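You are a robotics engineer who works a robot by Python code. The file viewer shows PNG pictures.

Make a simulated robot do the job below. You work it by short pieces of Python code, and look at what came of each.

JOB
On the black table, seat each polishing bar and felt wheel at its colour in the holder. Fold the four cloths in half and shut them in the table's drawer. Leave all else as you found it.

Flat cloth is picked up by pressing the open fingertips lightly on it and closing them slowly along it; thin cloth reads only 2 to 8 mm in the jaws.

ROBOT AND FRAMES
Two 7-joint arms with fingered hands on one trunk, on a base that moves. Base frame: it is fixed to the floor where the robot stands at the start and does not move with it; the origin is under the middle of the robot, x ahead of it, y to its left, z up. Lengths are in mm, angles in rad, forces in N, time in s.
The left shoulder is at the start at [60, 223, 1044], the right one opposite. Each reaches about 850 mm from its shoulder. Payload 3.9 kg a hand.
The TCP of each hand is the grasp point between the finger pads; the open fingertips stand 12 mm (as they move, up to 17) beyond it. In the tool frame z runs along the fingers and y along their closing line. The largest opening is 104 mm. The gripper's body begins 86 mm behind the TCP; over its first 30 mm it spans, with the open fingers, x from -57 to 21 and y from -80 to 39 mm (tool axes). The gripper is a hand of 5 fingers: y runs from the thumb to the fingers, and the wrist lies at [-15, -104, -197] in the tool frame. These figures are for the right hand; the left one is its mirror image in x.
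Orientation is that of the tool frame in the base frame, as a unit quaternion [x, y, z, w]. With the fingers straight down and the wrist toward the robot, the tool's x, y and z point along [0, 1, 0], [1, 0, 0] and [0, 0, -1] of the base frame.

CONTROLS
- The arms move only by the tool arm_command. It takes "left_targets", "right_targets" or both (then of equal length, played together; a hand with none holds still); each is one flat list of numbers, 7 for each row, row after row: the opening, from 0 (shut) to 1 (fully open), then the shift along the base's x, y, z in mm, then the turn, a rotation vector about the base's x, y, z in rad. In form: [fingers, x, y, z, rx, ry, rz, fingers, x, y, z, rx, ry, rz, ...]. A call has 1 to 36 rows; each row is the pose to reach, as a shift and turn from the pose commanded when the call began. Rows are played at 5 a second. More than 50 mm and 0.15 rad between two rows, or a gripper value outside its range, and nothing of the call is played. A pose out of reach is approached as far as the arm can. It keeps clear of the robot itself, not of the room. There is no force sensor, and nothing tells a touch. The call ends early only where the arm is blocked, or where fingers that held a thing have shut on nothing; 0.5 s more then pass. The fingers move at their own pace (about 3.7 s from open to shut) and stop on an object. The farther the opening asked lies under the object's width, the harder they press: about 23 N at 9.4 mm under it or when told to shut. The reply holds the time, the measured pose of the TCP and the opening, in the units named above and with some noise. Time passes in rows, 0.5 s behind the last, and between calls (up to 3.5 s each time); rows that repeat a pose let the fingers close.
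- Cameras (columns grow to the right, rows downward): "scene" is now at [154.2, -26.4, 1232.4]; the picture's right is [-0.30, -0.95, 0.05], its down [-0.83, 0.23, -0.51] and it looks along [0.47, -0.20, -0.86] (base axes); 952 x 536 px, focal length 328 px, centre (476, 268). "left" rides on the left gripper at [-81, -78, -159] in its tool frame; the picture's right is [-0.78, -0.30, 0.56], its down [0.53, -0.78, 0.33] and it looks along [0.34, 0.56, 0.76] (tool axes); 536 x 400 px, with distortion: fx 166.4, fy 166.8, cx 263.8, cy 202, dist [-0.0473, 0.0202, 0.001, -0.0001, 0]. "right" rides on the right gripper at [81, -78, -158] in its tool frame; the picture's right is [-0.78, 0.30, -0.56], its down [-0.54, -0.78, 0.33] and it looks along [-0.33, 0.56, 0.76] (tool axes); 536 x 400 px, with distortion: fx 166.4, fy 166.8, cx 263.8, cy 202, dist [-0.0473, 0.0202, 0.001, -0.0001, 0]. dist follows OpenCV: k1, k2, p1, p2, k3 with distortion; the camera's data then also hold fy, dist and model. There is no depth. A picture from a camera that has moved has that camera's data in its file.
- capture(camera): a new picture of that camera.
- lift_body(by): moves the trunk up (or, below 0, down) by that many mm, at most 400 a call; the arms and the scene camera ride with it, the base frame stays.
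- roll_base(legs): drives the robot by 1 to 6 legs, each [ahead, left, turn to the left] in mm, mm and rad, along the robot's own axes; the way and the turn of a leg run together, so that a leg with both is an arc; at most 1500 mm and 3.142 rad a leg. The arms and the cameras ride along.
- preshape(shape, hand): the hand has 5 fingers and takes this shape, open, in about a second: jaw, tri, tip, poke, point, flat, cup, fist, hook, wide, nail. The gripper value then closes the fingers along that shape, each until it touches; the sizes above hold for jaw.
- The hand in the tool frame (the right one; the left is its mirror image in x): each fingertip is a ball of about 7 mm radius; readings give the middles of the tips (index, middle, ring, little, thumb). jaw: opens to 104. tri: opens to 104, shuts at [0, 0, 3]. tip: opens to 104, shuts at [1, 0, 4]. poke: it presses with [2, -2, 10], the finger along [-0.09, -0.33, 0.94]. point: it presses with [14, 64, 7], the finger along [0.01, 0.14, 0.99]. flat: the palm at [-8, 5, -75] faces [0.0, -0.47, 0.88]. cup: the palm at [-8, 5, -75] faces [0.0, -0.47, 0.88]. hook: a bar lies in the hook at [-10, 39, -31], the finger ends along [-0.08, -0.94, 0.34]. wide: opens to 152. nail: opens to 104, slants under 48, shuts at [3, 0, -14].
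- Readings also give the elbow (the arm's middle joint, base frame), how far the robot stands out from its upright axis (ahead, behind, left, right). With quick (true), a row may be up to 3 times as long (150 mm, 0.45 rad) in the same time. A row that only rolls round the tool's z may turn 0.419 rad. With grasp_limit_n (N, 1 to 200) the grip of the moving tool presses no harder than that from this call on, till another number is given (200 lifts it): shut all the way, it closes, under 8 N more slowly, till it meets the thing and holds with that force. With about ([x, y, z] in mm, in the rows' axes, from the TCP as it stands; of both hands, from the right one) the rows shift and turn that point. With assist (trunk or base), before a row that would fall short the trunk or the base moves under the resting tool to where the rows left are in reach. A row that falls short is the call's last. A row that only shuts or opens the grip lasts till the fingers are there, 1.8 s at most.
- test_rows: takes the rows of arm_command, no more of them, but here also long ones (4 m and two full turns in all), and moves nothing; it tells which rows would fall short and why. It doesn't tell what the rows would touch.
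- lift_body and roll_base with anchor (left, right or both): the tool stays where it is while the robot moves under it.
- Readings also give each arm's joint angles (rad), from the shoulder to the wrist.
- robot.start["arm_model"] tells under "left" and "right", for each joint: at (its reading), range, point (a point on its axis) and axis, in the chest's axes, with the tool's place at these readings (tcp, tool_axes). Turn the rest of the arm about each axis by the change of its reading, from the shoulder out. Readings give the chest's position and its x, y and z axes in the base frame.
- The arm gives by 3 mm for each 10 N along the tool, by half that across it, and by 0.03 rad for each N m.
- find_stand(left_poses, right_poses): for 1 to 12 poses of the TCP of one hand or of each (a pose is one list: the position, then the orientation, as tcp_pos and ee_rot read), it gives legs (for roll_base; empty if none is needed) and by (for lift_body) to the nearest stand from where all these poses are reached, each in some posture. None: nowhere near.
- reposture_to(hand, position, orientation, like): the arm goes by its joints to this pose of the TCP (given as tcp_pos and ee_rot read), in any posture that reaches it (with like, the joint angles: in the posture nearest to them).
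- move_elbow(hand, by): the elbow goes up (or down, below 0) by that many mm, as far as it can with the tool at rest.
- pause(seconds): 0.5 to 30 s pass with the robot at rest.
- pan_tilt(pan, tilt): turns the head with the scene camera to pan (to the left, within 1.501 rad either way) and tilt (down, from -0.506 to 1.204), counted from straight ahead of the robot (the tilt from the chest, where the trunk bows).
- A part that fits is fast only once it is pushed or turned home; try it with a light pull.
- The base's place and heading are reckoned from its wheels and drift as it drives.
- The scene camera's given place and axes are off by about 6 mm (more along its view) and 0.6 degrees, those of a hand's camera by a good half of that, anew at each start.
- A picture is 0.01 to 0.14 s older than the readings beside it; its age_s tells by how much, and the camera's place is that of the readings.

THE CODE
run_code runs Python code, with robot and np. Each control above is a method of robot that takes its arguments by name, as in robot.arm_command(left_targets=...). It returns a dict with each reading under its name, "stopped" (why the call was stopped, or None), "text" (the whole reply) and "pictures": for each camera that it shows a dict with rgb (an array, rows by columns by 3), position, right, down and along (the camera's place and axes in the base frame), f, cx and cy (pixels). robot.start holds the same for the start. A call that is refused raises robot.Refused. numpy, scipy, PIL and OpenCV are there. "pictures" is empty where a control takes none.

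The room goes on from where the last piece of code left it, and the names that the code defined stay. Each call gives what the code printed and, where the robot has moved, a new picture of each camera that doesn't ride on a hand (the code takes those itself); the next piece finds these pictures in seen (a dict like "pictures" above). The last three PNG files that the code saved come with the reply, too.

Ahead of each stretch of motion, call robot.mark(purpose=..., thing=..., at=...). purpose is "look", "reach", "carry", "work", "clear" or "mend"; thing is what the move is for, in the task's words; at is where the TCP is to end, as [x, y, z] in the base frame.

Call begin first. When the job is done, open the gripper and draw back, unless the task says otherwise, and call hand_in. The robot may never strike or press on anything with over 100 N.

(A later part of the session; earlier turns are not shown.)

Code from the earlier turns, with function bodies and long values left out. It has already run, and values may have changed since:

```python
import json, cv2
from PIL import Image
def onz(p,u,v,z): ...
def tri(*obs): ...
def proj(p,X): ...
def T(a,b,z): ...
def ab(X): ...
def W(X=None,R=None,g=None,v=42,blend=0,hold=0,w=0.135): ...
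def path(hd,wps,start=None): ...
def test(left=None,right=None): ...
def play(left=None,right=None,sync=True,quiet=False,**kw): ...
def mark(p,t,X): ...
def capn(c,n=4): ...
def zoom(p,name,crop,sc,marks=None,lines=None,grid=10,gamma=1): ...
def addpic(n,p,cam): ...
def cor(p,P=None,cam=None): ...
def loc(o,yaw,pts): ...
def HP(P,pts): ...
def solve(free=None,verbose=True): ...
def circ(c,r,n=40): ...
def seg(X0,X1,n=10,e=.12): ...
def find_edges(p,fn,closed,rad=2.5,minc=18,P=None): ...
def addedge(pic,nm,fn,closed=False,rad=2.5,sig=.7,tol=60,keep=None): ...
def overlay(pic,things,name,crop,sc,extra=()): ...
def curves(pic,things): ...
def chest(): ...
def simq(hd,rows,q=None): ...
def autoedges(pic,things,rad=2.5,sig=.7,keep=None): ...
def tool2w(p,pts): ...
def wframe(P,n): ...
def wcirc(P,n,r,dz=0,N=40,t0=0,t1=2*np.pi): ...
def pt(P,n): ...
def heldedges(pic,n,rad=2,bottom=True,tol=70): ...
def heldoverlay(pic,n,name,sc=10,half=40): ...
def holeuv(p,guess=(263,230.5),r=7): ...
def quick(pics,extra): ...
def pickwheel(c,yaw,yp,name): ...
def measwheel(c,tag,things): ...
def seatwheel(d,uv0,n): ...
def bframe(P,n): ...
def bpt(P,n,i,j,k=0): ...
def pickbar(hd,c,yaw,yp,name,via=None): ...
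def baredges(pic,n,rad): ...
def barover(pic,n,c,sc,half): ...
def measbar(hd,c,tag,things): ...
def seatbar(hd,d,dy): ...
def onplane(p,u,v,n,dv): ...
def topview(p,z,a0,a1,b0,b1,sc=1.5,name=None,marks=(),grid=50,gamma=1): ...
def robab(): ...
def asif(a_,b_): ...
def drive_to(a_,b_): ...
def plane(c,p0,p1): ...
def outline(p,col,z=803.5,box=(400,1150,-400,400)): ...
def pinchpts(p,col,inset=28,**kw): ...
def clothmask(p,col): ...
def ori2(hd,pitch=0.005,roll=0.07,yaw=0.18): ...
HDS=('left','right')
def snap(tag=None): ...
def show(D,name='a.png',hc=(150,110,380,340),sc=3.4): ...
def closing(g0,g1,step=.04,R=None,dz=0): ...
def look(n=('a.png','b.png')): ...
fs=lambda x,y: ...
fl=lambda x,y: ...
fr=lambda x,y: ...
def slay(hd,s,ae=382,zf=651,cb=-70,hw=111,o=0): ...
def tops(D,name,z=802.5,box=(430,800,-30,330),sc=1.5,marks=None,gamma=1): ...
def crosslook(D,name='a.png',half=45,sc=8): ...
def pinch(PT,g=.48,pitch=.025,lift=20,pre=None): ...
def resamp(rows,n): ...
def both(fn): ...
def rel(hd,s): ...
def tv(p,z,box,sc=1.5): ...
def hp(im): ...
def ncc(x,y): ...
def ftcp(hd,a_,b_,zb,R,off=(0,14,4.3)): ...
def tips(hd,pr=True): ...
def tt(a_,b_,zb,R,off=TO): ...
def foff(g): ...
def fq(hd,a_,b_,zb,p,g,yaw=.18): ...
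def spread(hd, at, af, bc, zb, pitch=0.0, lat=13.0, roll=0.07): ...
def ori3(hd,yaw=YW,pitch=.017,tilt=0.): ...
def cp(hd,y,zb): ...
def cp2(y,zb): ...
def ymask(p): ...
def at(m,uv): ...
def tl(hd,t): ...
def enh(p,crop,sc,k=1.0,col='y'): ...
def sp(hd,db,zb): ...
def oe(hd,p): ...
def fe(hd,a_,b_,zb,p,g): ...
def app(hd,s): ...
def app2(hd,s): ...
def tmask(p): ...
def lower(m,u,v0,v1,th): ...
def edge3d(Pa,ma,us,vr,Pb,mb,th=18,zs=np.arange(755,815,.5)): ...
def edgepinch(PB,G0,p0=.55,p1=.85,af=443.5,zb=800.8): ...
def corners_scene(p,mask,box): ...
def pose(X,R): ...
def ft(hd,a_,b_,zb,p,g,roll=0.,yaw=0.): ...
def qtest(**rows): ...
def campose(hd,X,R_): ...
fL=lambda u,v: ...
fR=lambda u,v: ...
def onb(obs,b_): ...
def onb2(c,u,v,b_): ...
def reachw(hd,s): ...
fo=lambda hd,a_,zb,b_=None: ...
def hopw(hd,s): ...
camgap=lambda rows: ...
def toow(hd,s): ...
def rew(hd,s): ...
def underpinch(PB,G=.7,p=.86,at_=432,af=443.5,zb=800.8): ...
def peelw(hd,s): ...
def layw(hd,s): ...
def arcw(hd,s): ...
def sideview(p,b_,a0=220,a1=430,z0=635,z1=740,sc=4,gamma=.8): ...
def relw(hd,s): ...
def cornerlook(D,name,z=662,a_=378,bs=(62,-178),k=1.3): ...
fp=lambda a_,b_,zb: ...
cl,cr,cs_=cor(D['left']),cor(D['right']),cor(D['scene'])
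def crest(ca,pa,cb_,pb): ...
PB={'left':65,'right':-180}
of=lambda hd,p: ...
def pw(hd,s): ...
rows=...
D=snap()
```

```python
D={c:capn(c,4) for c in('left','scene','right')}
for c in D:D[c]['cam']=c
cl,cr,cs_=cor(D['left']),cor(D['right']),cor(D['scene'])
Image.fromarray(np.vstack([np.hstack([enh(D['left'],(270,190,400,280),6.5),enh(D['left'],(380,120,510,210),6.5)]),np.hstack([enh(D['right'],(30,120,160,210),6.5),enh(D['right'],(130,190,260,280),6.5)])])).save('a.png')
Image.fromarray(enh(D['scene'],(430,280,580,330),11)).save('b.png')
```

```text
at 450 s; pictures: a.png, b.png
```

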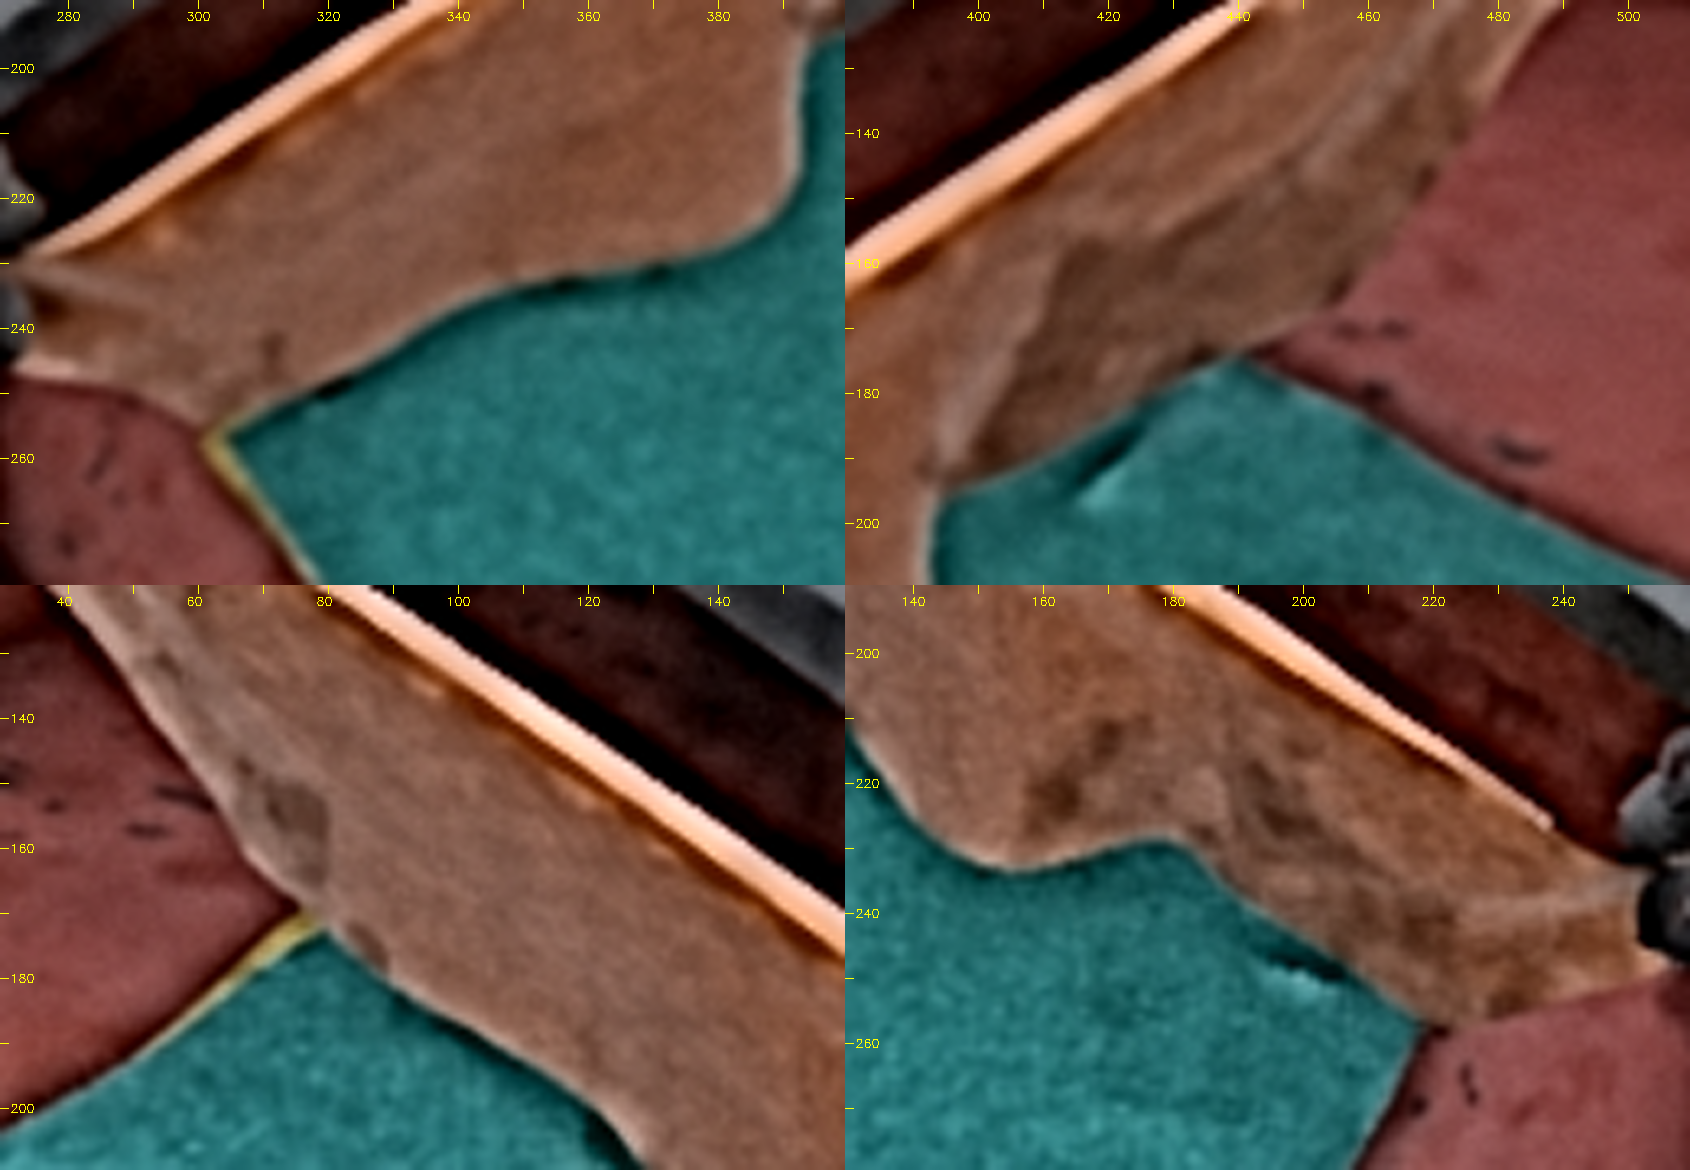

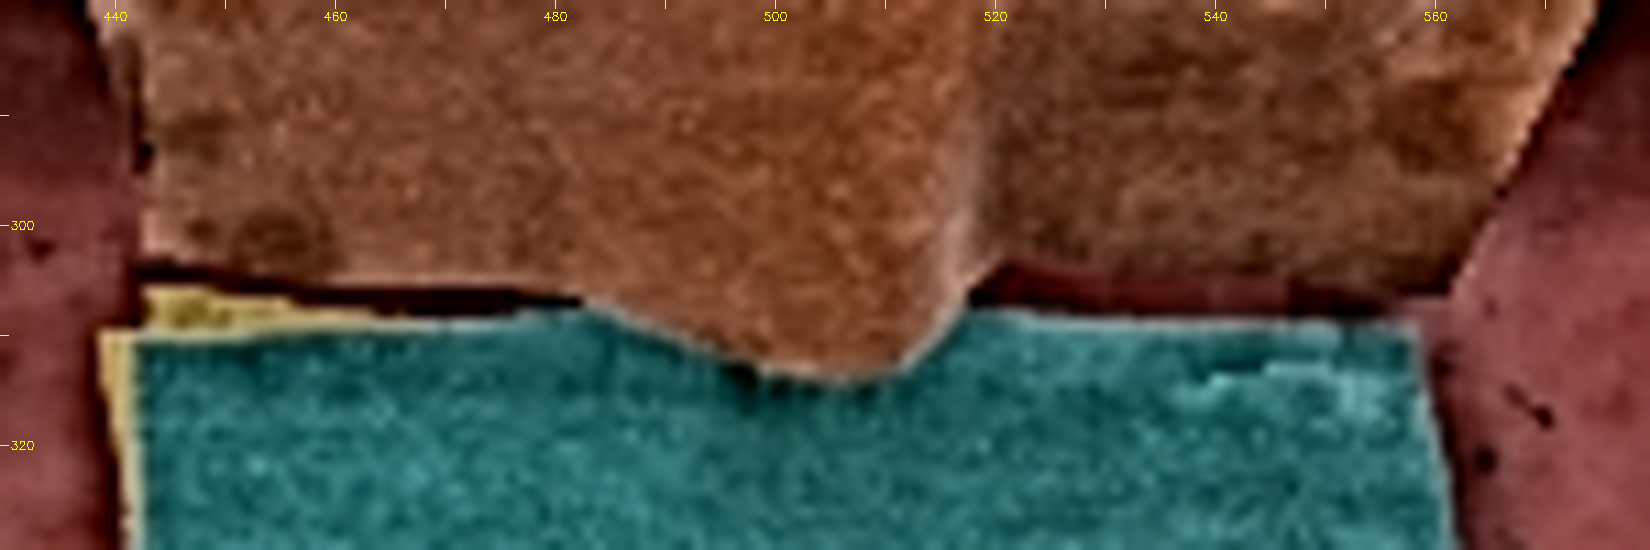

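```python
for nm,obs in(('L tail',((cl,302,255),(cr,67.5,161),(cs_,442.5,303))),('R tail',((cl,456,167),(cr,222,257.5),(cs_,561.5,306))),('wave',((cl,385,224),(cr,150,232),(cs_,505,314.3))),('teal L',((cl,304,257),(cr,79.5,172.5),(cs_,442,310.5))),('teal R',((cl,440,174.5),(cr,218.5,257),(cs_,558,309)))):
    X,e=tri(*obs);print(nm,ab(X),e)
```

```text
L tail [379.2  72.4 694.3] [2.8, 1.5, 1.8]
R tail [ 373.3 -184.5  693. ] [1.6, 1.3, 0.4]
wave [355.4 -65.1 686. ] [1.5, 2.2, 3.5]
teal L [385.   79.3 649.3] [0.5, 0.4, 0.3]
teal R [ 381.  -183.9  662.7] [2.0, 2.4, 2.0]
at 450 s; pictures: none, as the robot has not moved
```

```python
rows=both(lambda hd,s:[W(T(404,PB[hd]+s*1,797),of(hd,0),v=12,blend=8),W(T(365,PB[hd]+s*1,783),of(hd,-.03),v=11,blend=15),W(T(328,PB[hd]+s*1,755),of(hd,-.08),v=14,blend=15),W(T(288,PB[hd]+s*1,714),of(hd,-.15),v=15,blend=15),W(T(258,PB[hd]+s*1,684),of(hd,-.2),v=13)])
if 'every row' in test(**rows):
    mark('mend','orange cloth',rows['left'][-1][0])
    r=play(**rows,sync=False)
D=snap()
Image.fromarray(np.hstack([cv2.resize(D[c]['rgb'],None,fx=1.7,fy=1.7,interpolation=cv2.INTER_CUBIC) for c in('left','right')])).save('b.png')
tops(D,'c.png',z=658,box=(220,440,-240,120),sc=1.6)
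```

```text
17 rows: every row is in reach
left fingertips at the last pose, as now bent (base frame): [[265.0, 14.0, 680.0], [269.0, 32.0, 678.0], [281.0, 51.0, 748.0], [283.0, 63.0, 752.0], [255.0, 26.0, 682.0]]
right fingertips at the last pose, as now bent (base frame): [[227.0, -210.0, 680.0], [226.0, -228.0, 678.0], [231.0, -249.0, 747.0], [230.0, -262.0, 751.0], [216.0, -220.0, 683.0]]
left: abz [257.8  64.7 684.7] yaw -0.082 zaxis [-0.195 -0.05  -0.979] gap 0.0 q [0.857, 0.597, -1.473, 2.039, 0.389, -1.388, 1.407] elbow [133.  394.2 920. ] t 453.7
   meas-cmd [-0.2 -1.3  0.7] 0.0035
right: abz [ 258.6 -180.4  684.6] yaw 0.078 zaxis [-0.192  0.056 -0.98 ] gap 0.0 q [0.661, 0.96, -1.243, 2.135, 0.44, -1.171, 1.203] elbow [  57.7 -477.9  954. ] t 453.7
   meas-cmd [0.6 0.6 0.6] 0.009
at 454 s; pictures: scene, b.png, c.png
```

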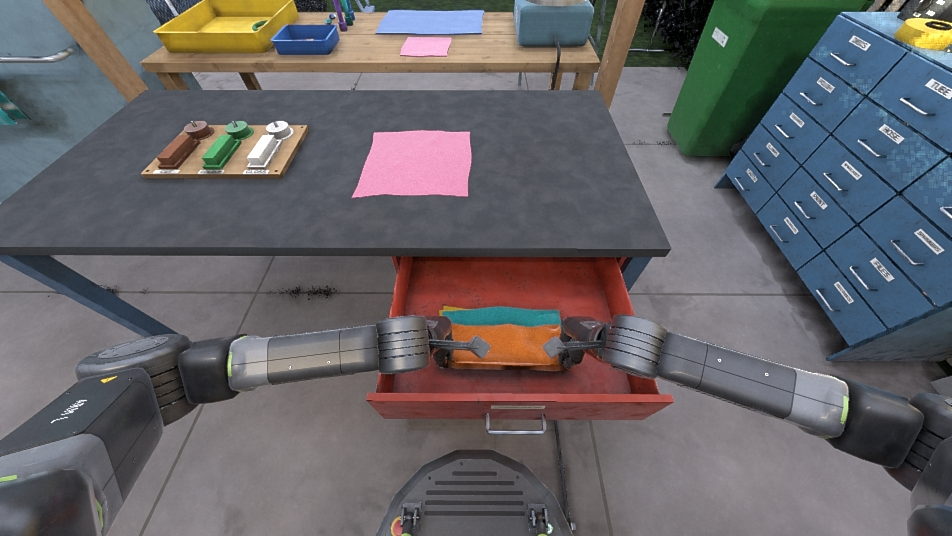

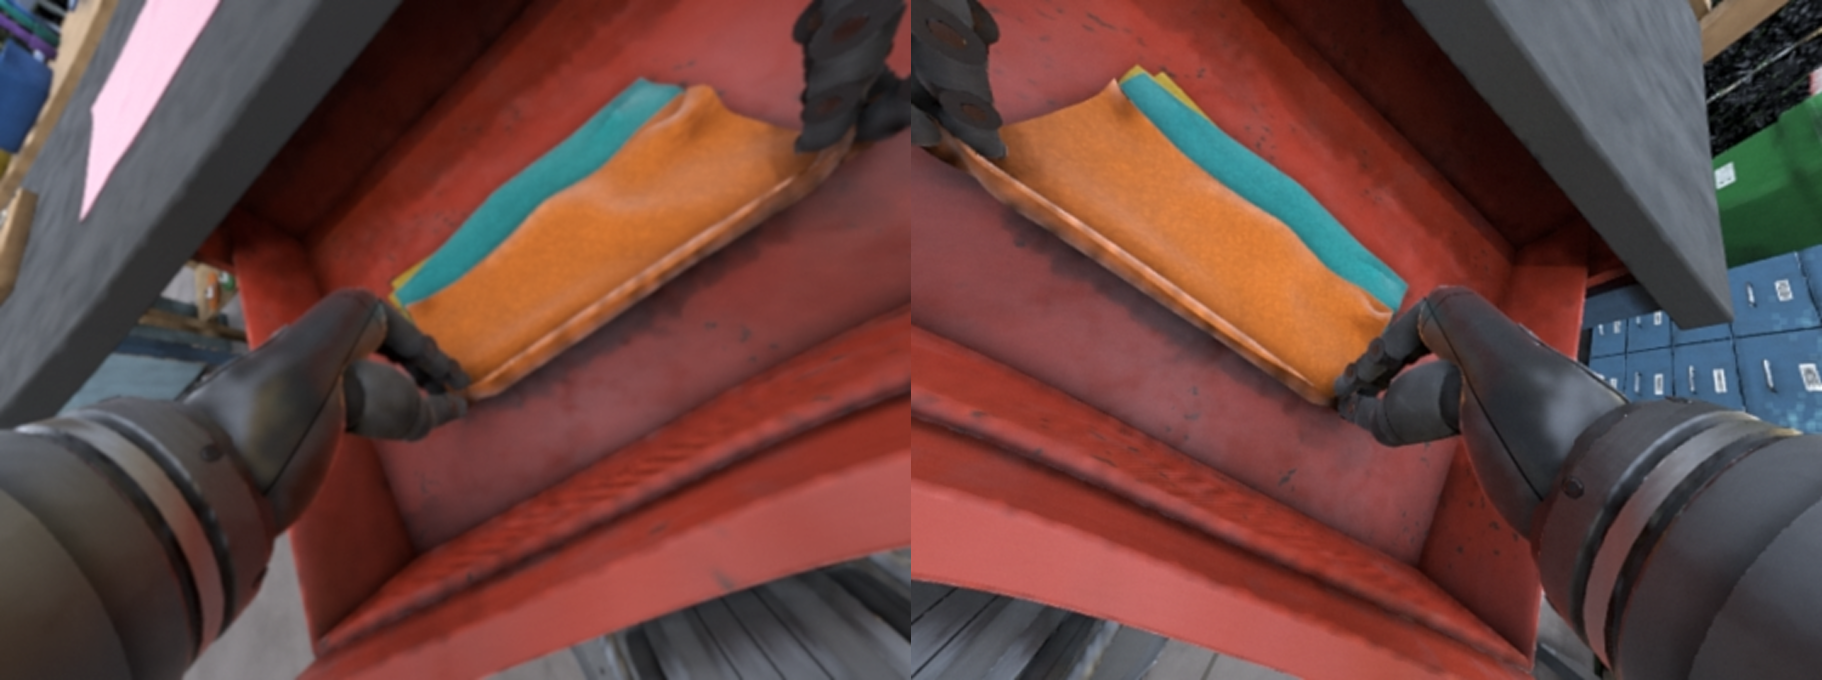

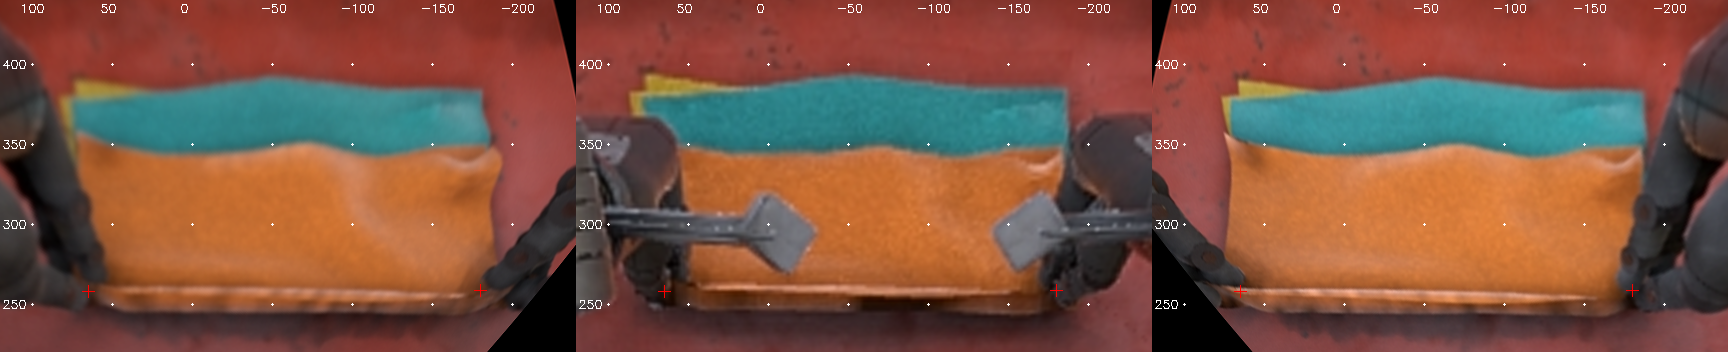

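```python
D={c:capn(c,6) for c in('left','scene','right')}
for c in D:D[c]['cam']=c
Image.fromarray(np.vstack([np.hstack([zoom(D['right'],None,(20,25,190,135),5.3),zoom(D['left'],None,(330,25,500,135),5.3)]),np.hstack([zoom(D['left'],None,(210,100,380,240),5.3),zoom(D['right'],None,(150,100,320,240),5.3)])])).save('a.png')
Image.fromarray(np.hstack([sideview(D['right'],73,230,400,635,715,5),sideview(D['left'],-188,230,400,635,715,5)])).save('b.png')
Image.fromarray(enh(D['scene'],(430,300,580,380),11,k=.6)).save('c.png')
```

```text
at 454 s; pictures: a.png, b.png, c.png
```

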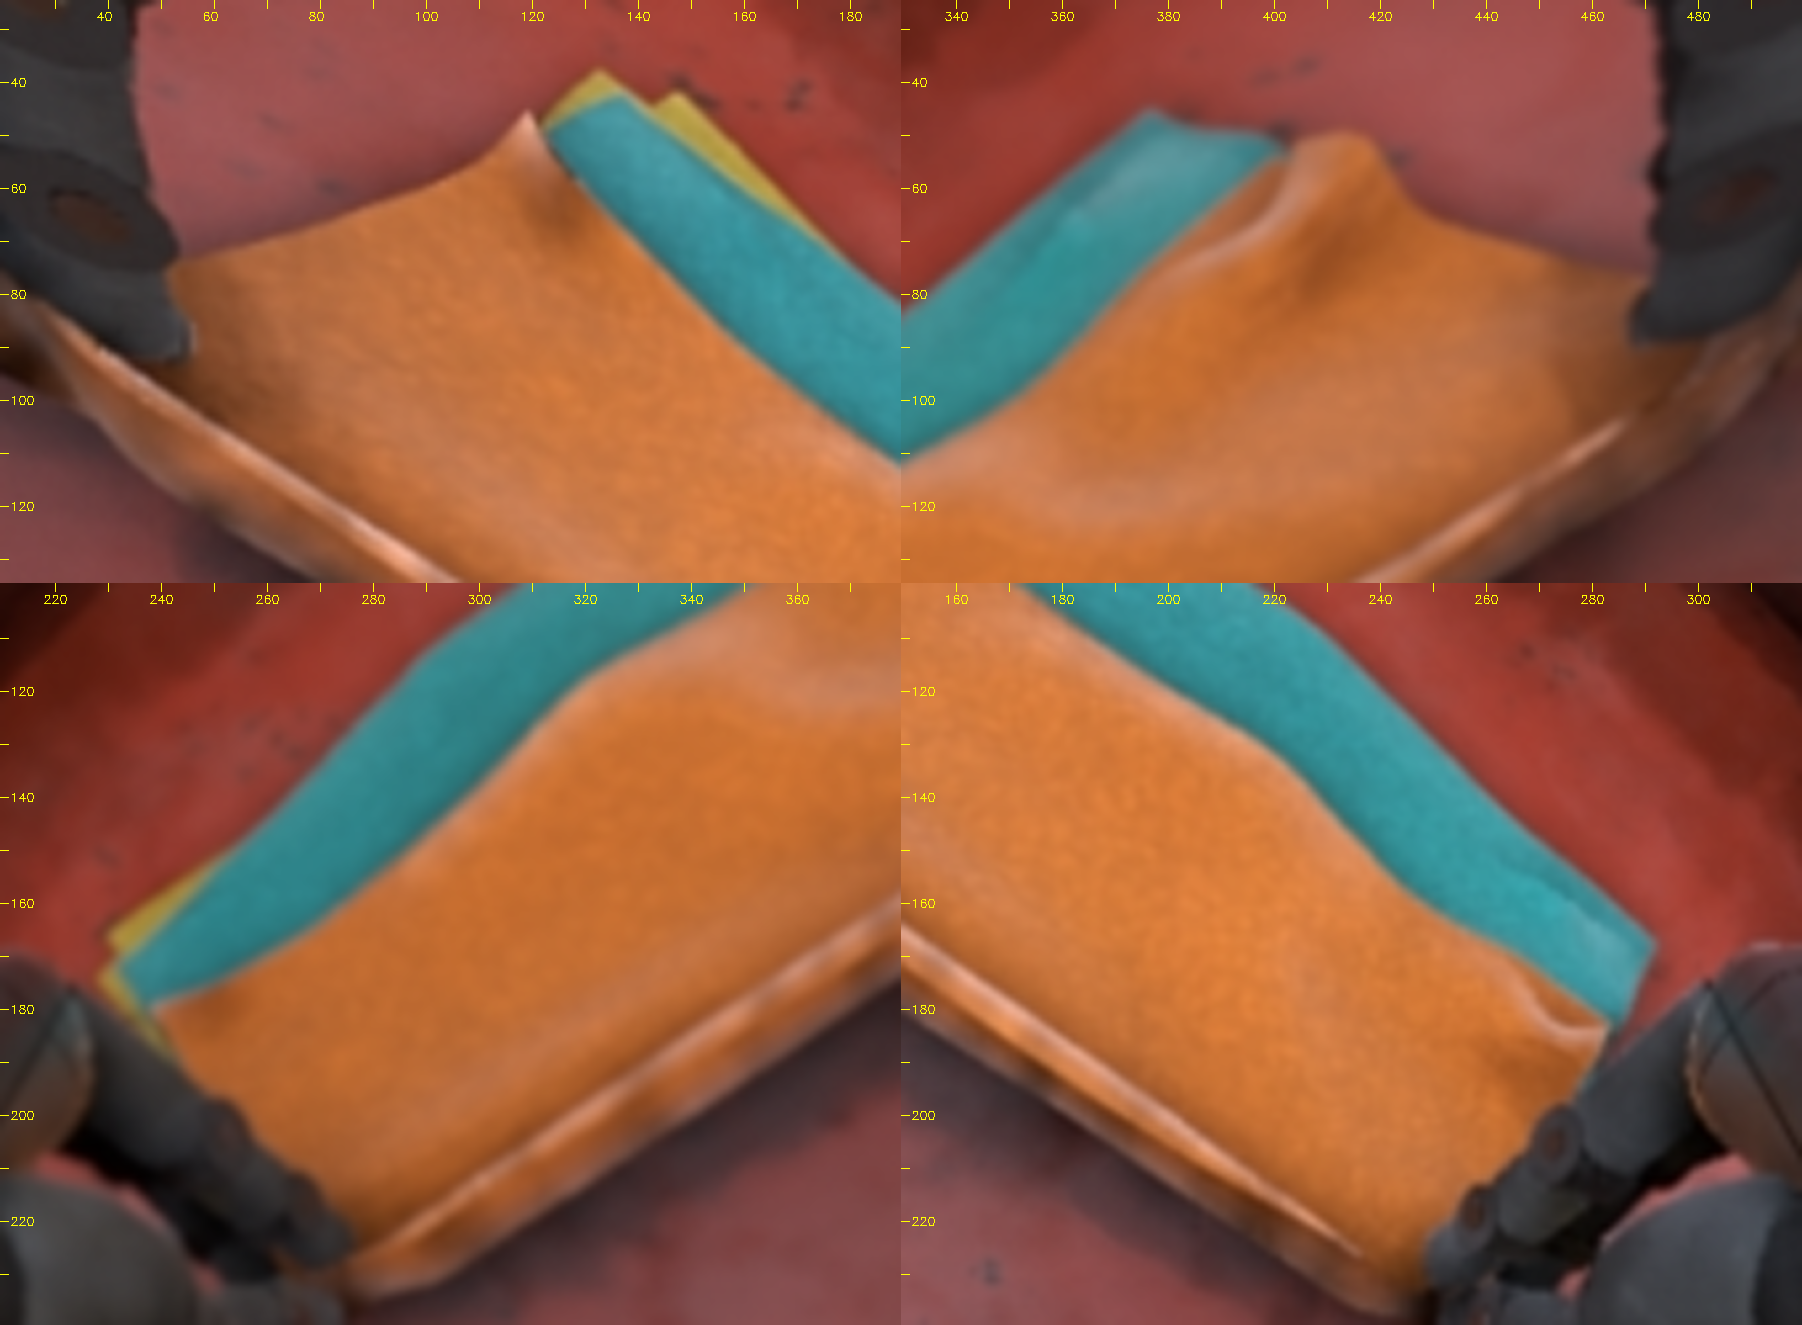

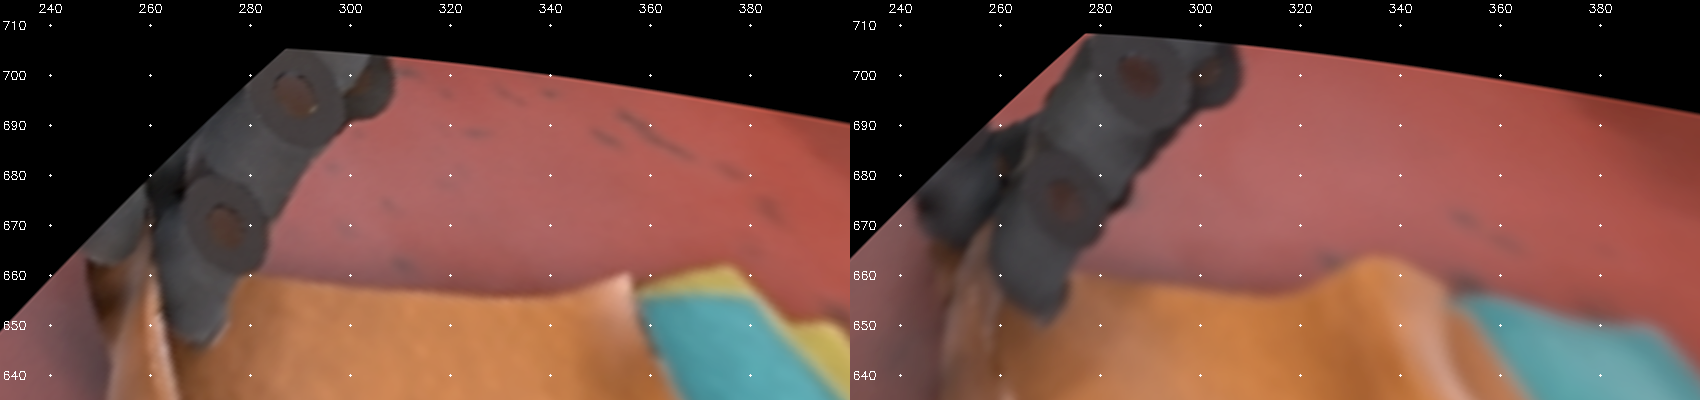

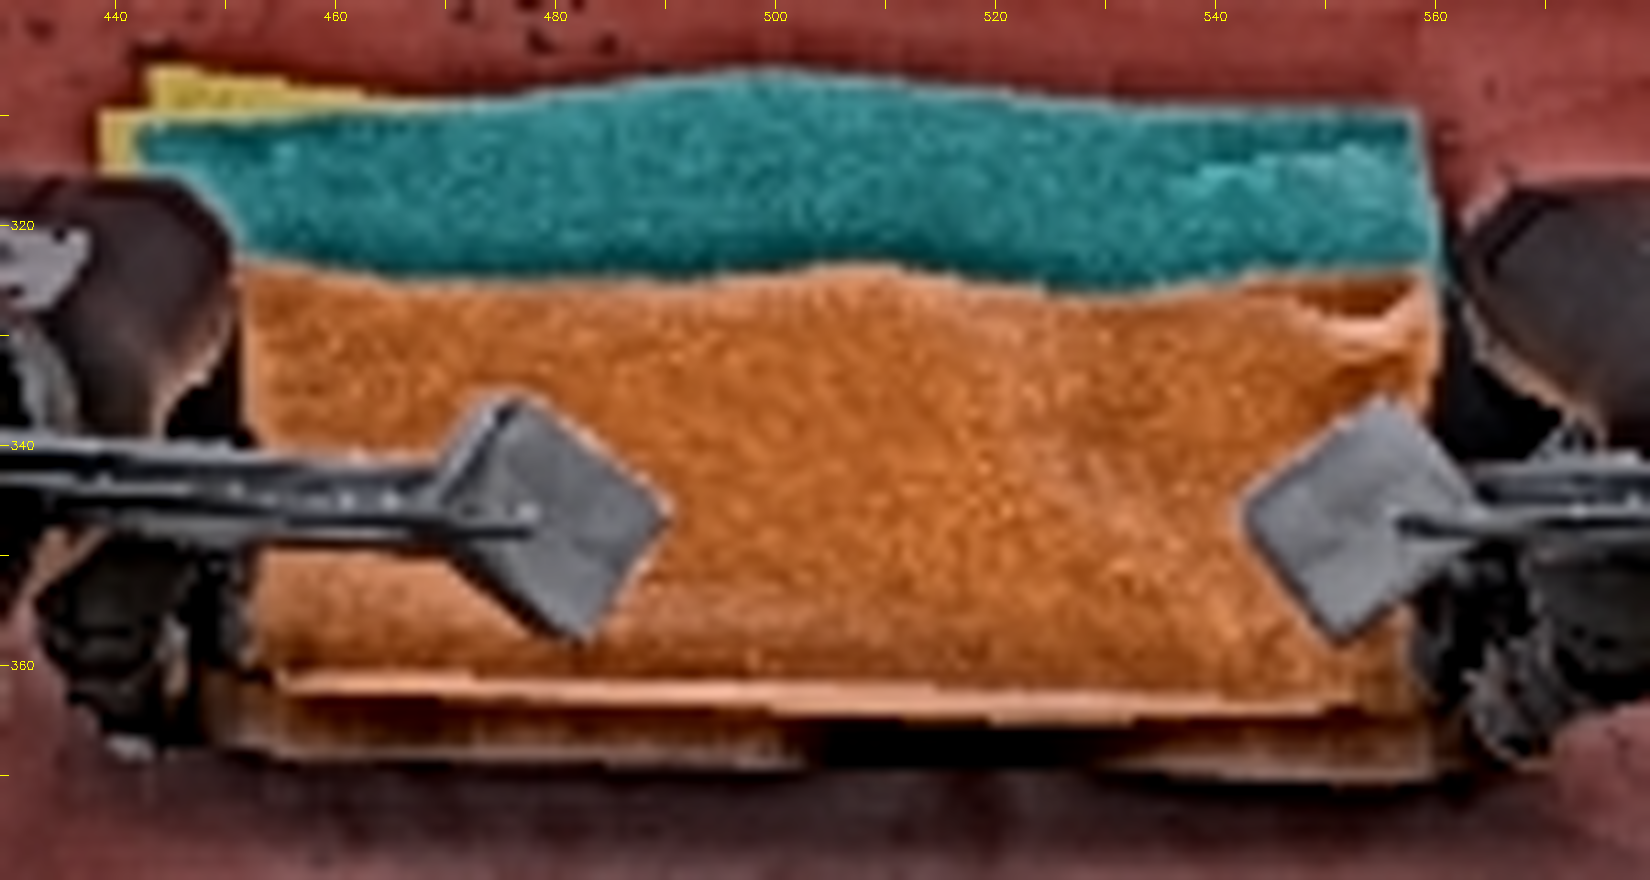

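```python
rows=both(lambda hd,s:[W(T(237,PB[hd]+s*1.5,675),of(hd,-.28),0,v=9),W(T(235,PB[hd]+s*1.5,676),of(hd,-.28),.2,v=9,hold=2),W(T(240,PB[hd]+s*1.5,705),of(hd,-.28),.2,v=12,blend=10),W(T(290,PB[hd]+s*3,775),of(hd,-.2),.5,v=30)])
if 'every row' in test(**rows):
    mark('clear','orange cloth',rows['left'][-1][0])
    r=play(**rows,sync=False)
D={c:capn(c,4) for c in('left','scene','right')}
for c in D:D[c]['cam']=c
Image.fromarray(np.hstack([cv2.resize(D[c]['rgb'],None,fx=1.7,fy=1.7,interpolation=cv2.INTER_CUBIC) for c in('left','right')])).save('b.png')
tops(D,'c.png',z=658,box=(200,420,-240,120),sc=1.6)
cornerlook(D,'a.png',z=658,a_=345)
```

```text
12 rows: every row is in reach
left fingertips at the last pose, as now bent (base frame): [[297.0, 10.0, 771.0], [301.0, 29.0, 769.0], [313.0, 47.0, 839.0], [315.0, 60.0, 843.0], [288.0, 23.0, 773.0]]
right fingertips at the last pose, as now bent (base frame): [[258.0, -217.0, 773.0], [257.0, -235.0, 769.0], [263.0, -256.0, 838.0], [262.0, -269.0, 842.0], [247.0, -226.0, 774.0]]
left: abz [289.9  67.8 775.4] yaw -0.079 zaxis [-0.199 -0.05  -0.979] gap 51.8 q [1.023, 0.6, -1.342, 2.122, 0.627, -1.539, 1.342] elbow [164.1 396.1 958. ] t 456.9
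   meas-cmd [-0.1 -0.2  0.4] 0.0026
right: abz [ 290.8 -183.1  774.8] yaw 0.081 zaxis [-0.203  0.051 -0.978] gap 51.5 q [0.867, 0.986, -1.15, 2.215, 0.719, -1.339, 1.121] elbow [  84.8 -482.7  987. ] t 456.9
   meas-cmd [ 0.8 -0.1 -0.2] 0.0046
at 457 s; pictures: scene, b.png, c.png, a.png
```

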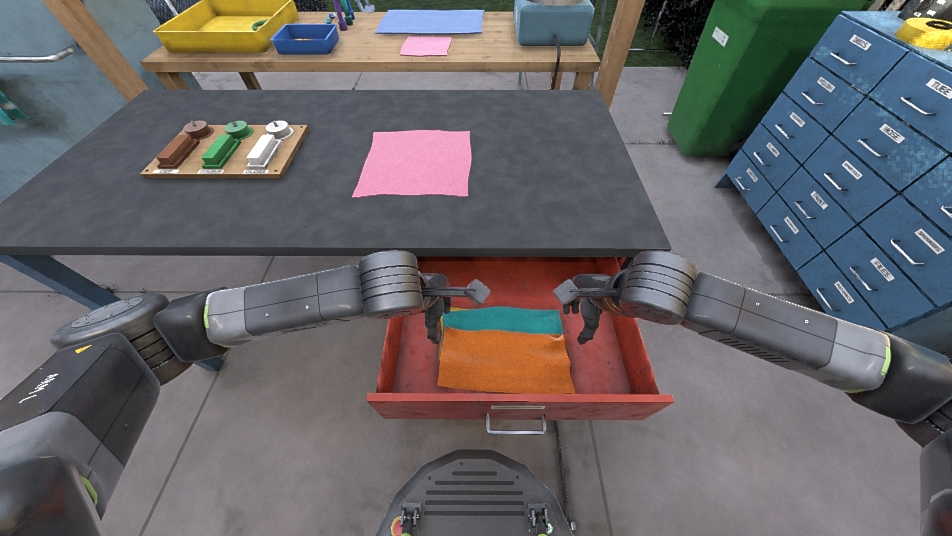

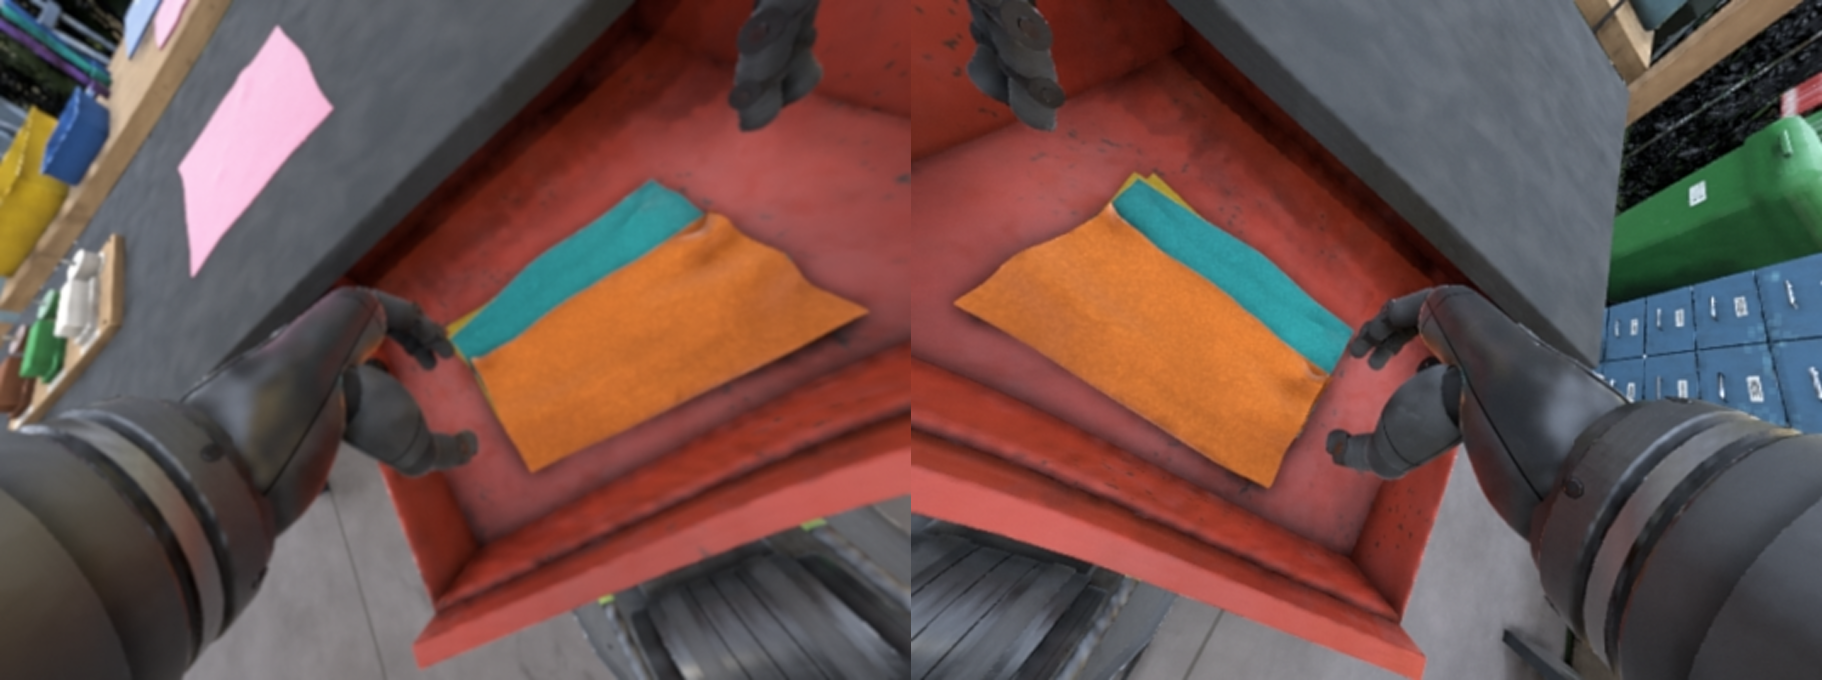

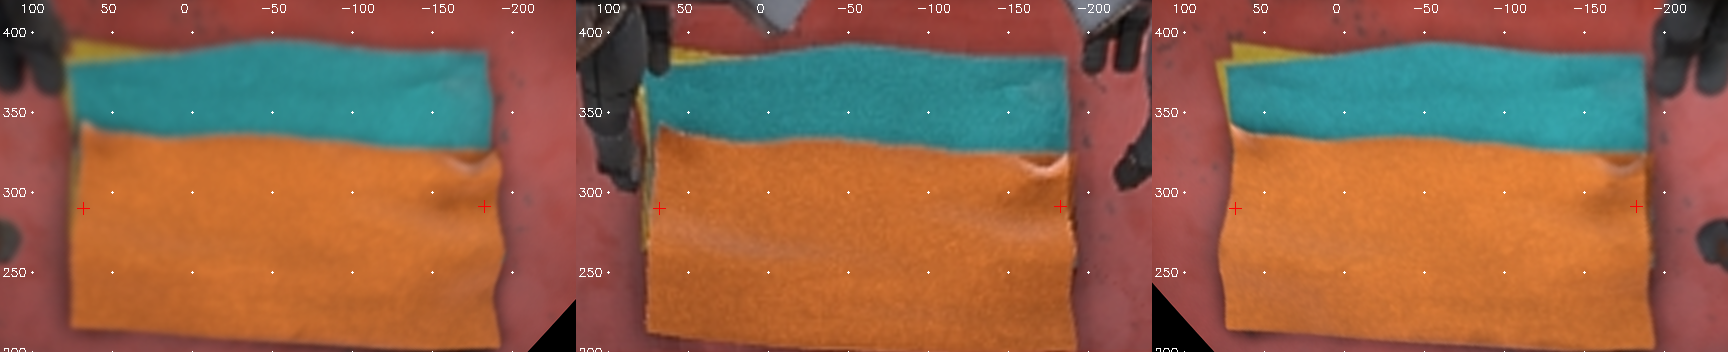

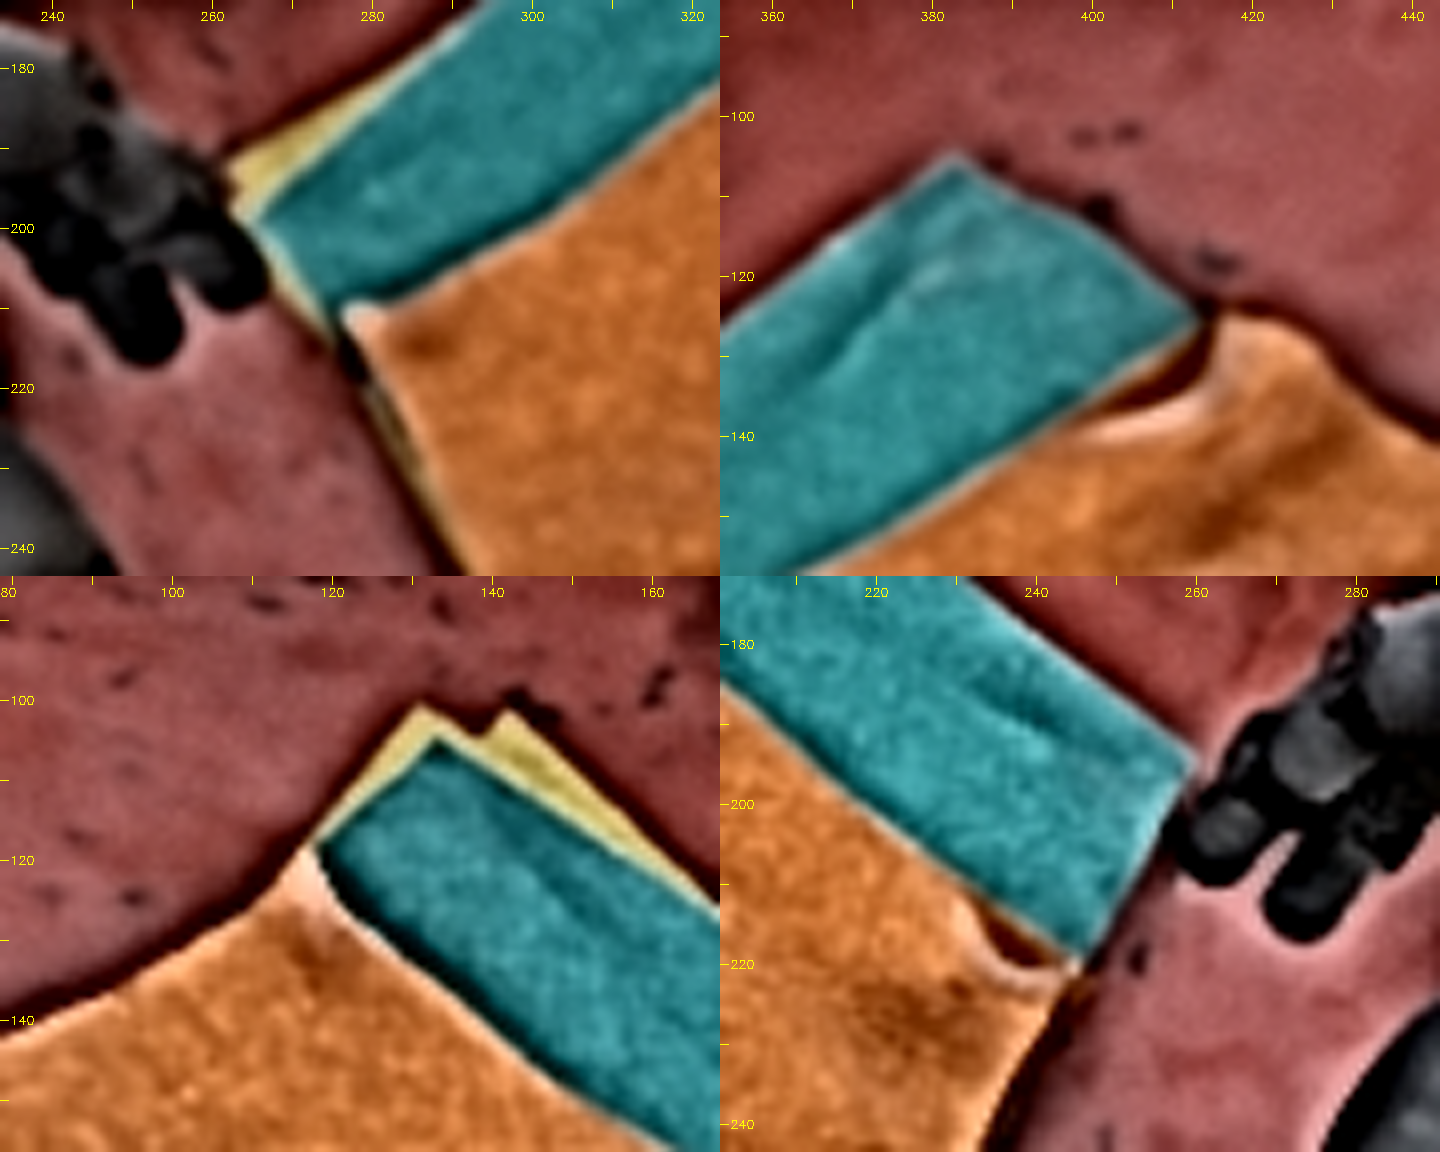

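```python
YW_={'left':.14,'right':.22};TB={'left':270,'right':46};GD=.62;PD=-.11;ZB={'left':796.3,'right':795.8}
fo=lambda hd,a_,zb,b_=None:ft(hd,a_,TB[hd] if b_ is None else b_,zb,PD,GD,0.,YW_[hd])
rows=both(lambda hd,s:[W(T(330,PB[hd]+55,835),None,GD,v=36,blend=25),W(*fo(hd,440,850,TB[hd]-10),GD,v=44)])
r2={hd:path(hd,[W(fo(hd,615,830)[0],v=44,blend=16),W(fo(hd,625,807)[0],v=14,blend=2),W(fo(hd,625,ZB[hd])[0],v=6)],start=rows[hd][-1]) for hd in HDS}
print(camgap(rows),camgap(r2))
if 'every row' in test(**{hd:rows[hd]+r2[hd] for hd in HDS}):
    mark('reach','pink cloth',r2['left'][-1][0])
    r=play(**rows,sync=False)
    D={c:capn(c,6) for c in('left','scene','right')}
    for c in D:D[c]['cam']=c
    u,v=proj(cor(D['left']),T(300,72,655))[0];print(u,v)
    Image.fromarray(enh(D['left'],(int(u)-60,int(v)-55,min(536,int(u)+70),int(v)+55),9,k=.8)).save('a.png')
    tops(D,'c.png',z=657,box=(190,410,-240,120),sc=1.6)
```

```text
106.79801818953547 106.64179314182455
15 rows: every row is in reach
left fingertips at the last pose, as now bent (base frame): [[652.0, 161.0, 804.0], [657.0, 178.0, 803.0], [630.0, 204.0, 867.0], [633.0, 214.0, 873.0], [591.0, 189.0, 812.0]]
right fingertips at the last pose, as now bent (base frame): [[618.0, -45.0, 803.0], [619.0, -63.0, 804.0], [587.0, -83.0, 866.0], [587.0, -94.0, 872.0], [552.0, -58.0, 811.0]]
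left: abz [402.4 265.9 865.2] yaw -0.138 zaxis [-0.113 -0.004 -0.994] gap 63.4 q [1.168, 1.033, -1.107, 1.916, 1.03, -1.257, 0.707] elbow [ 100.   498.2 1043. ] t 458.9
   meas-cmd [0.7 0.4 0.4] 0.0057
right: abz [403.1  28.5 864.9] yaw 0.218 zaxis [-0.115 -0.002 -0.993] gap 61.6 q [1.232, 0.269, -1.204, 1.712, 0.724, -1.573, 1.042] elbow [ 234.8 -288.3  996. ] t 458.9
   meas-cmd [0.8 1.  0.1] 0.0064
441.29165388015184 225.4228570881586
at 459 s; pictures: scene, a.png, c.png
```

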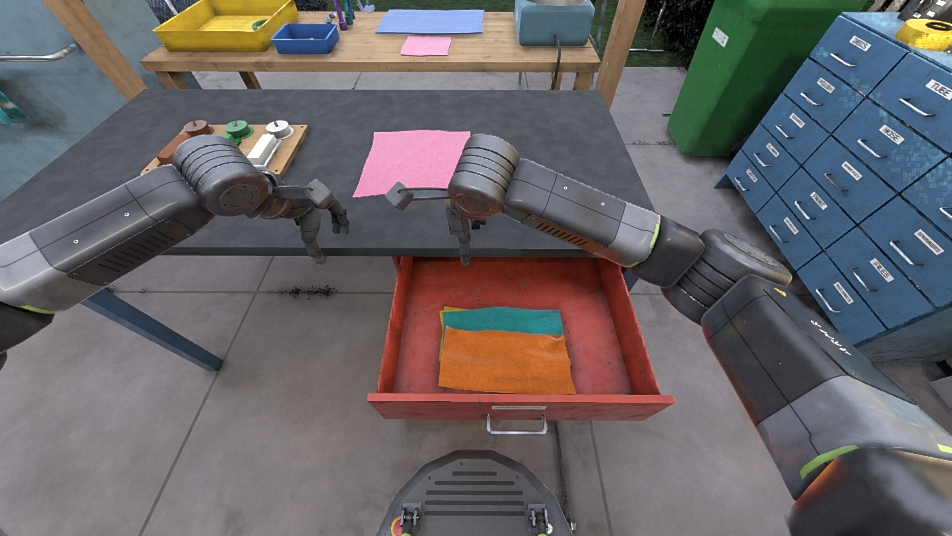

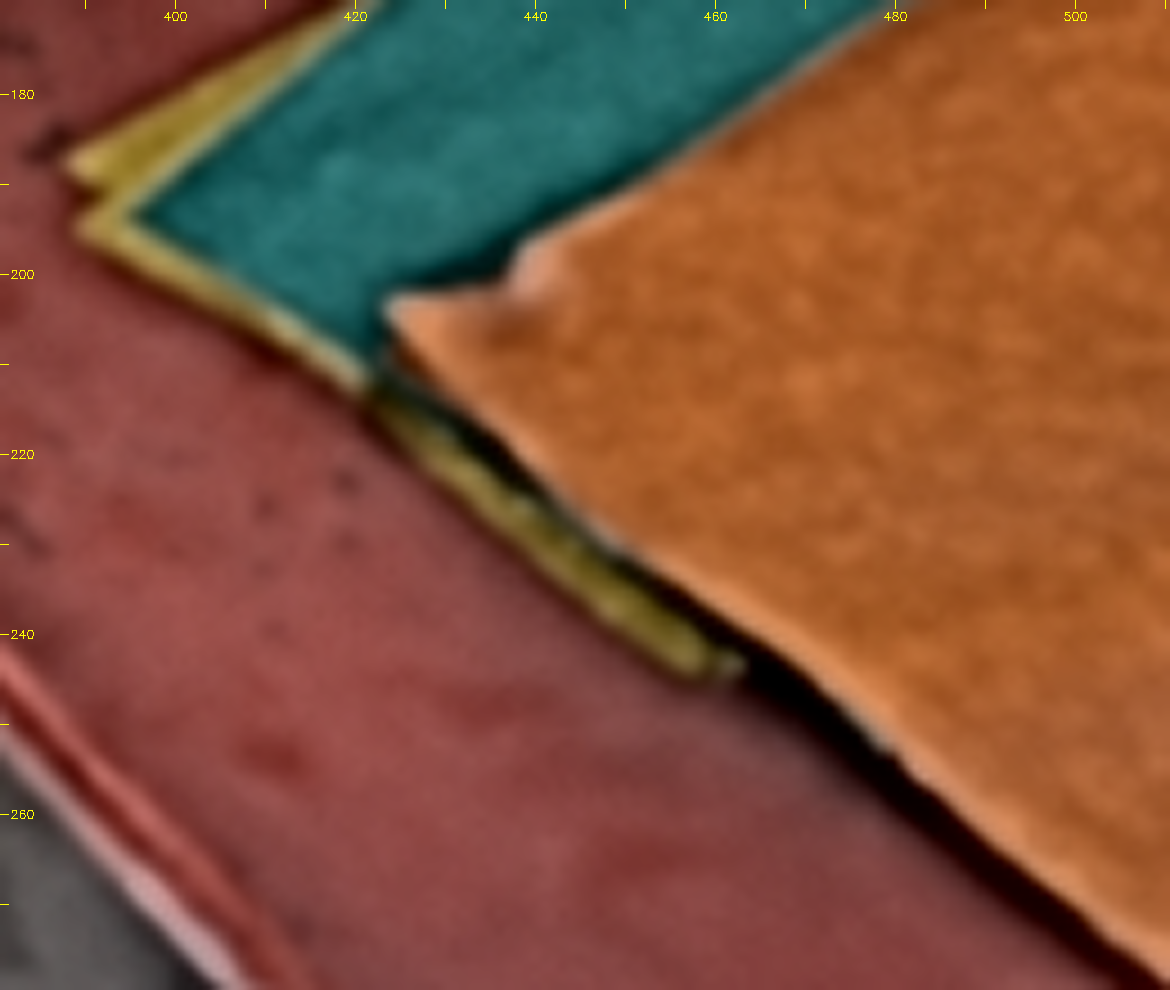

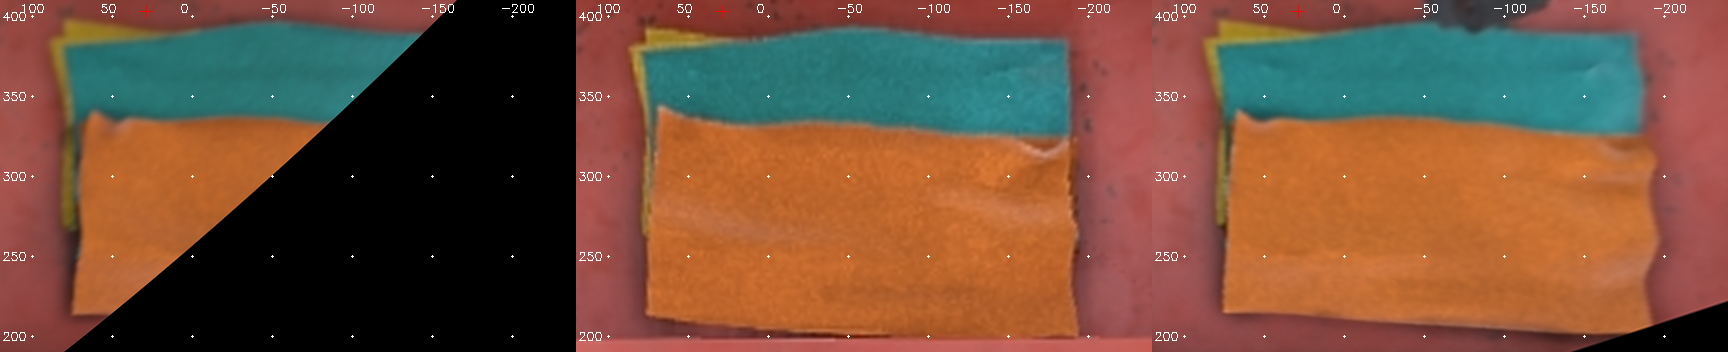

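```python
p=capn('left',16)
Image.fromarray(np.hstack([zoom(p,None,(410,190,470,245),15,gamma=.6),zoom(capn('scene',12),None,(430,318,466,351),25,gamma=.7)])).save('a.png')
```

```text
at 459 s; pictures: a.png
```

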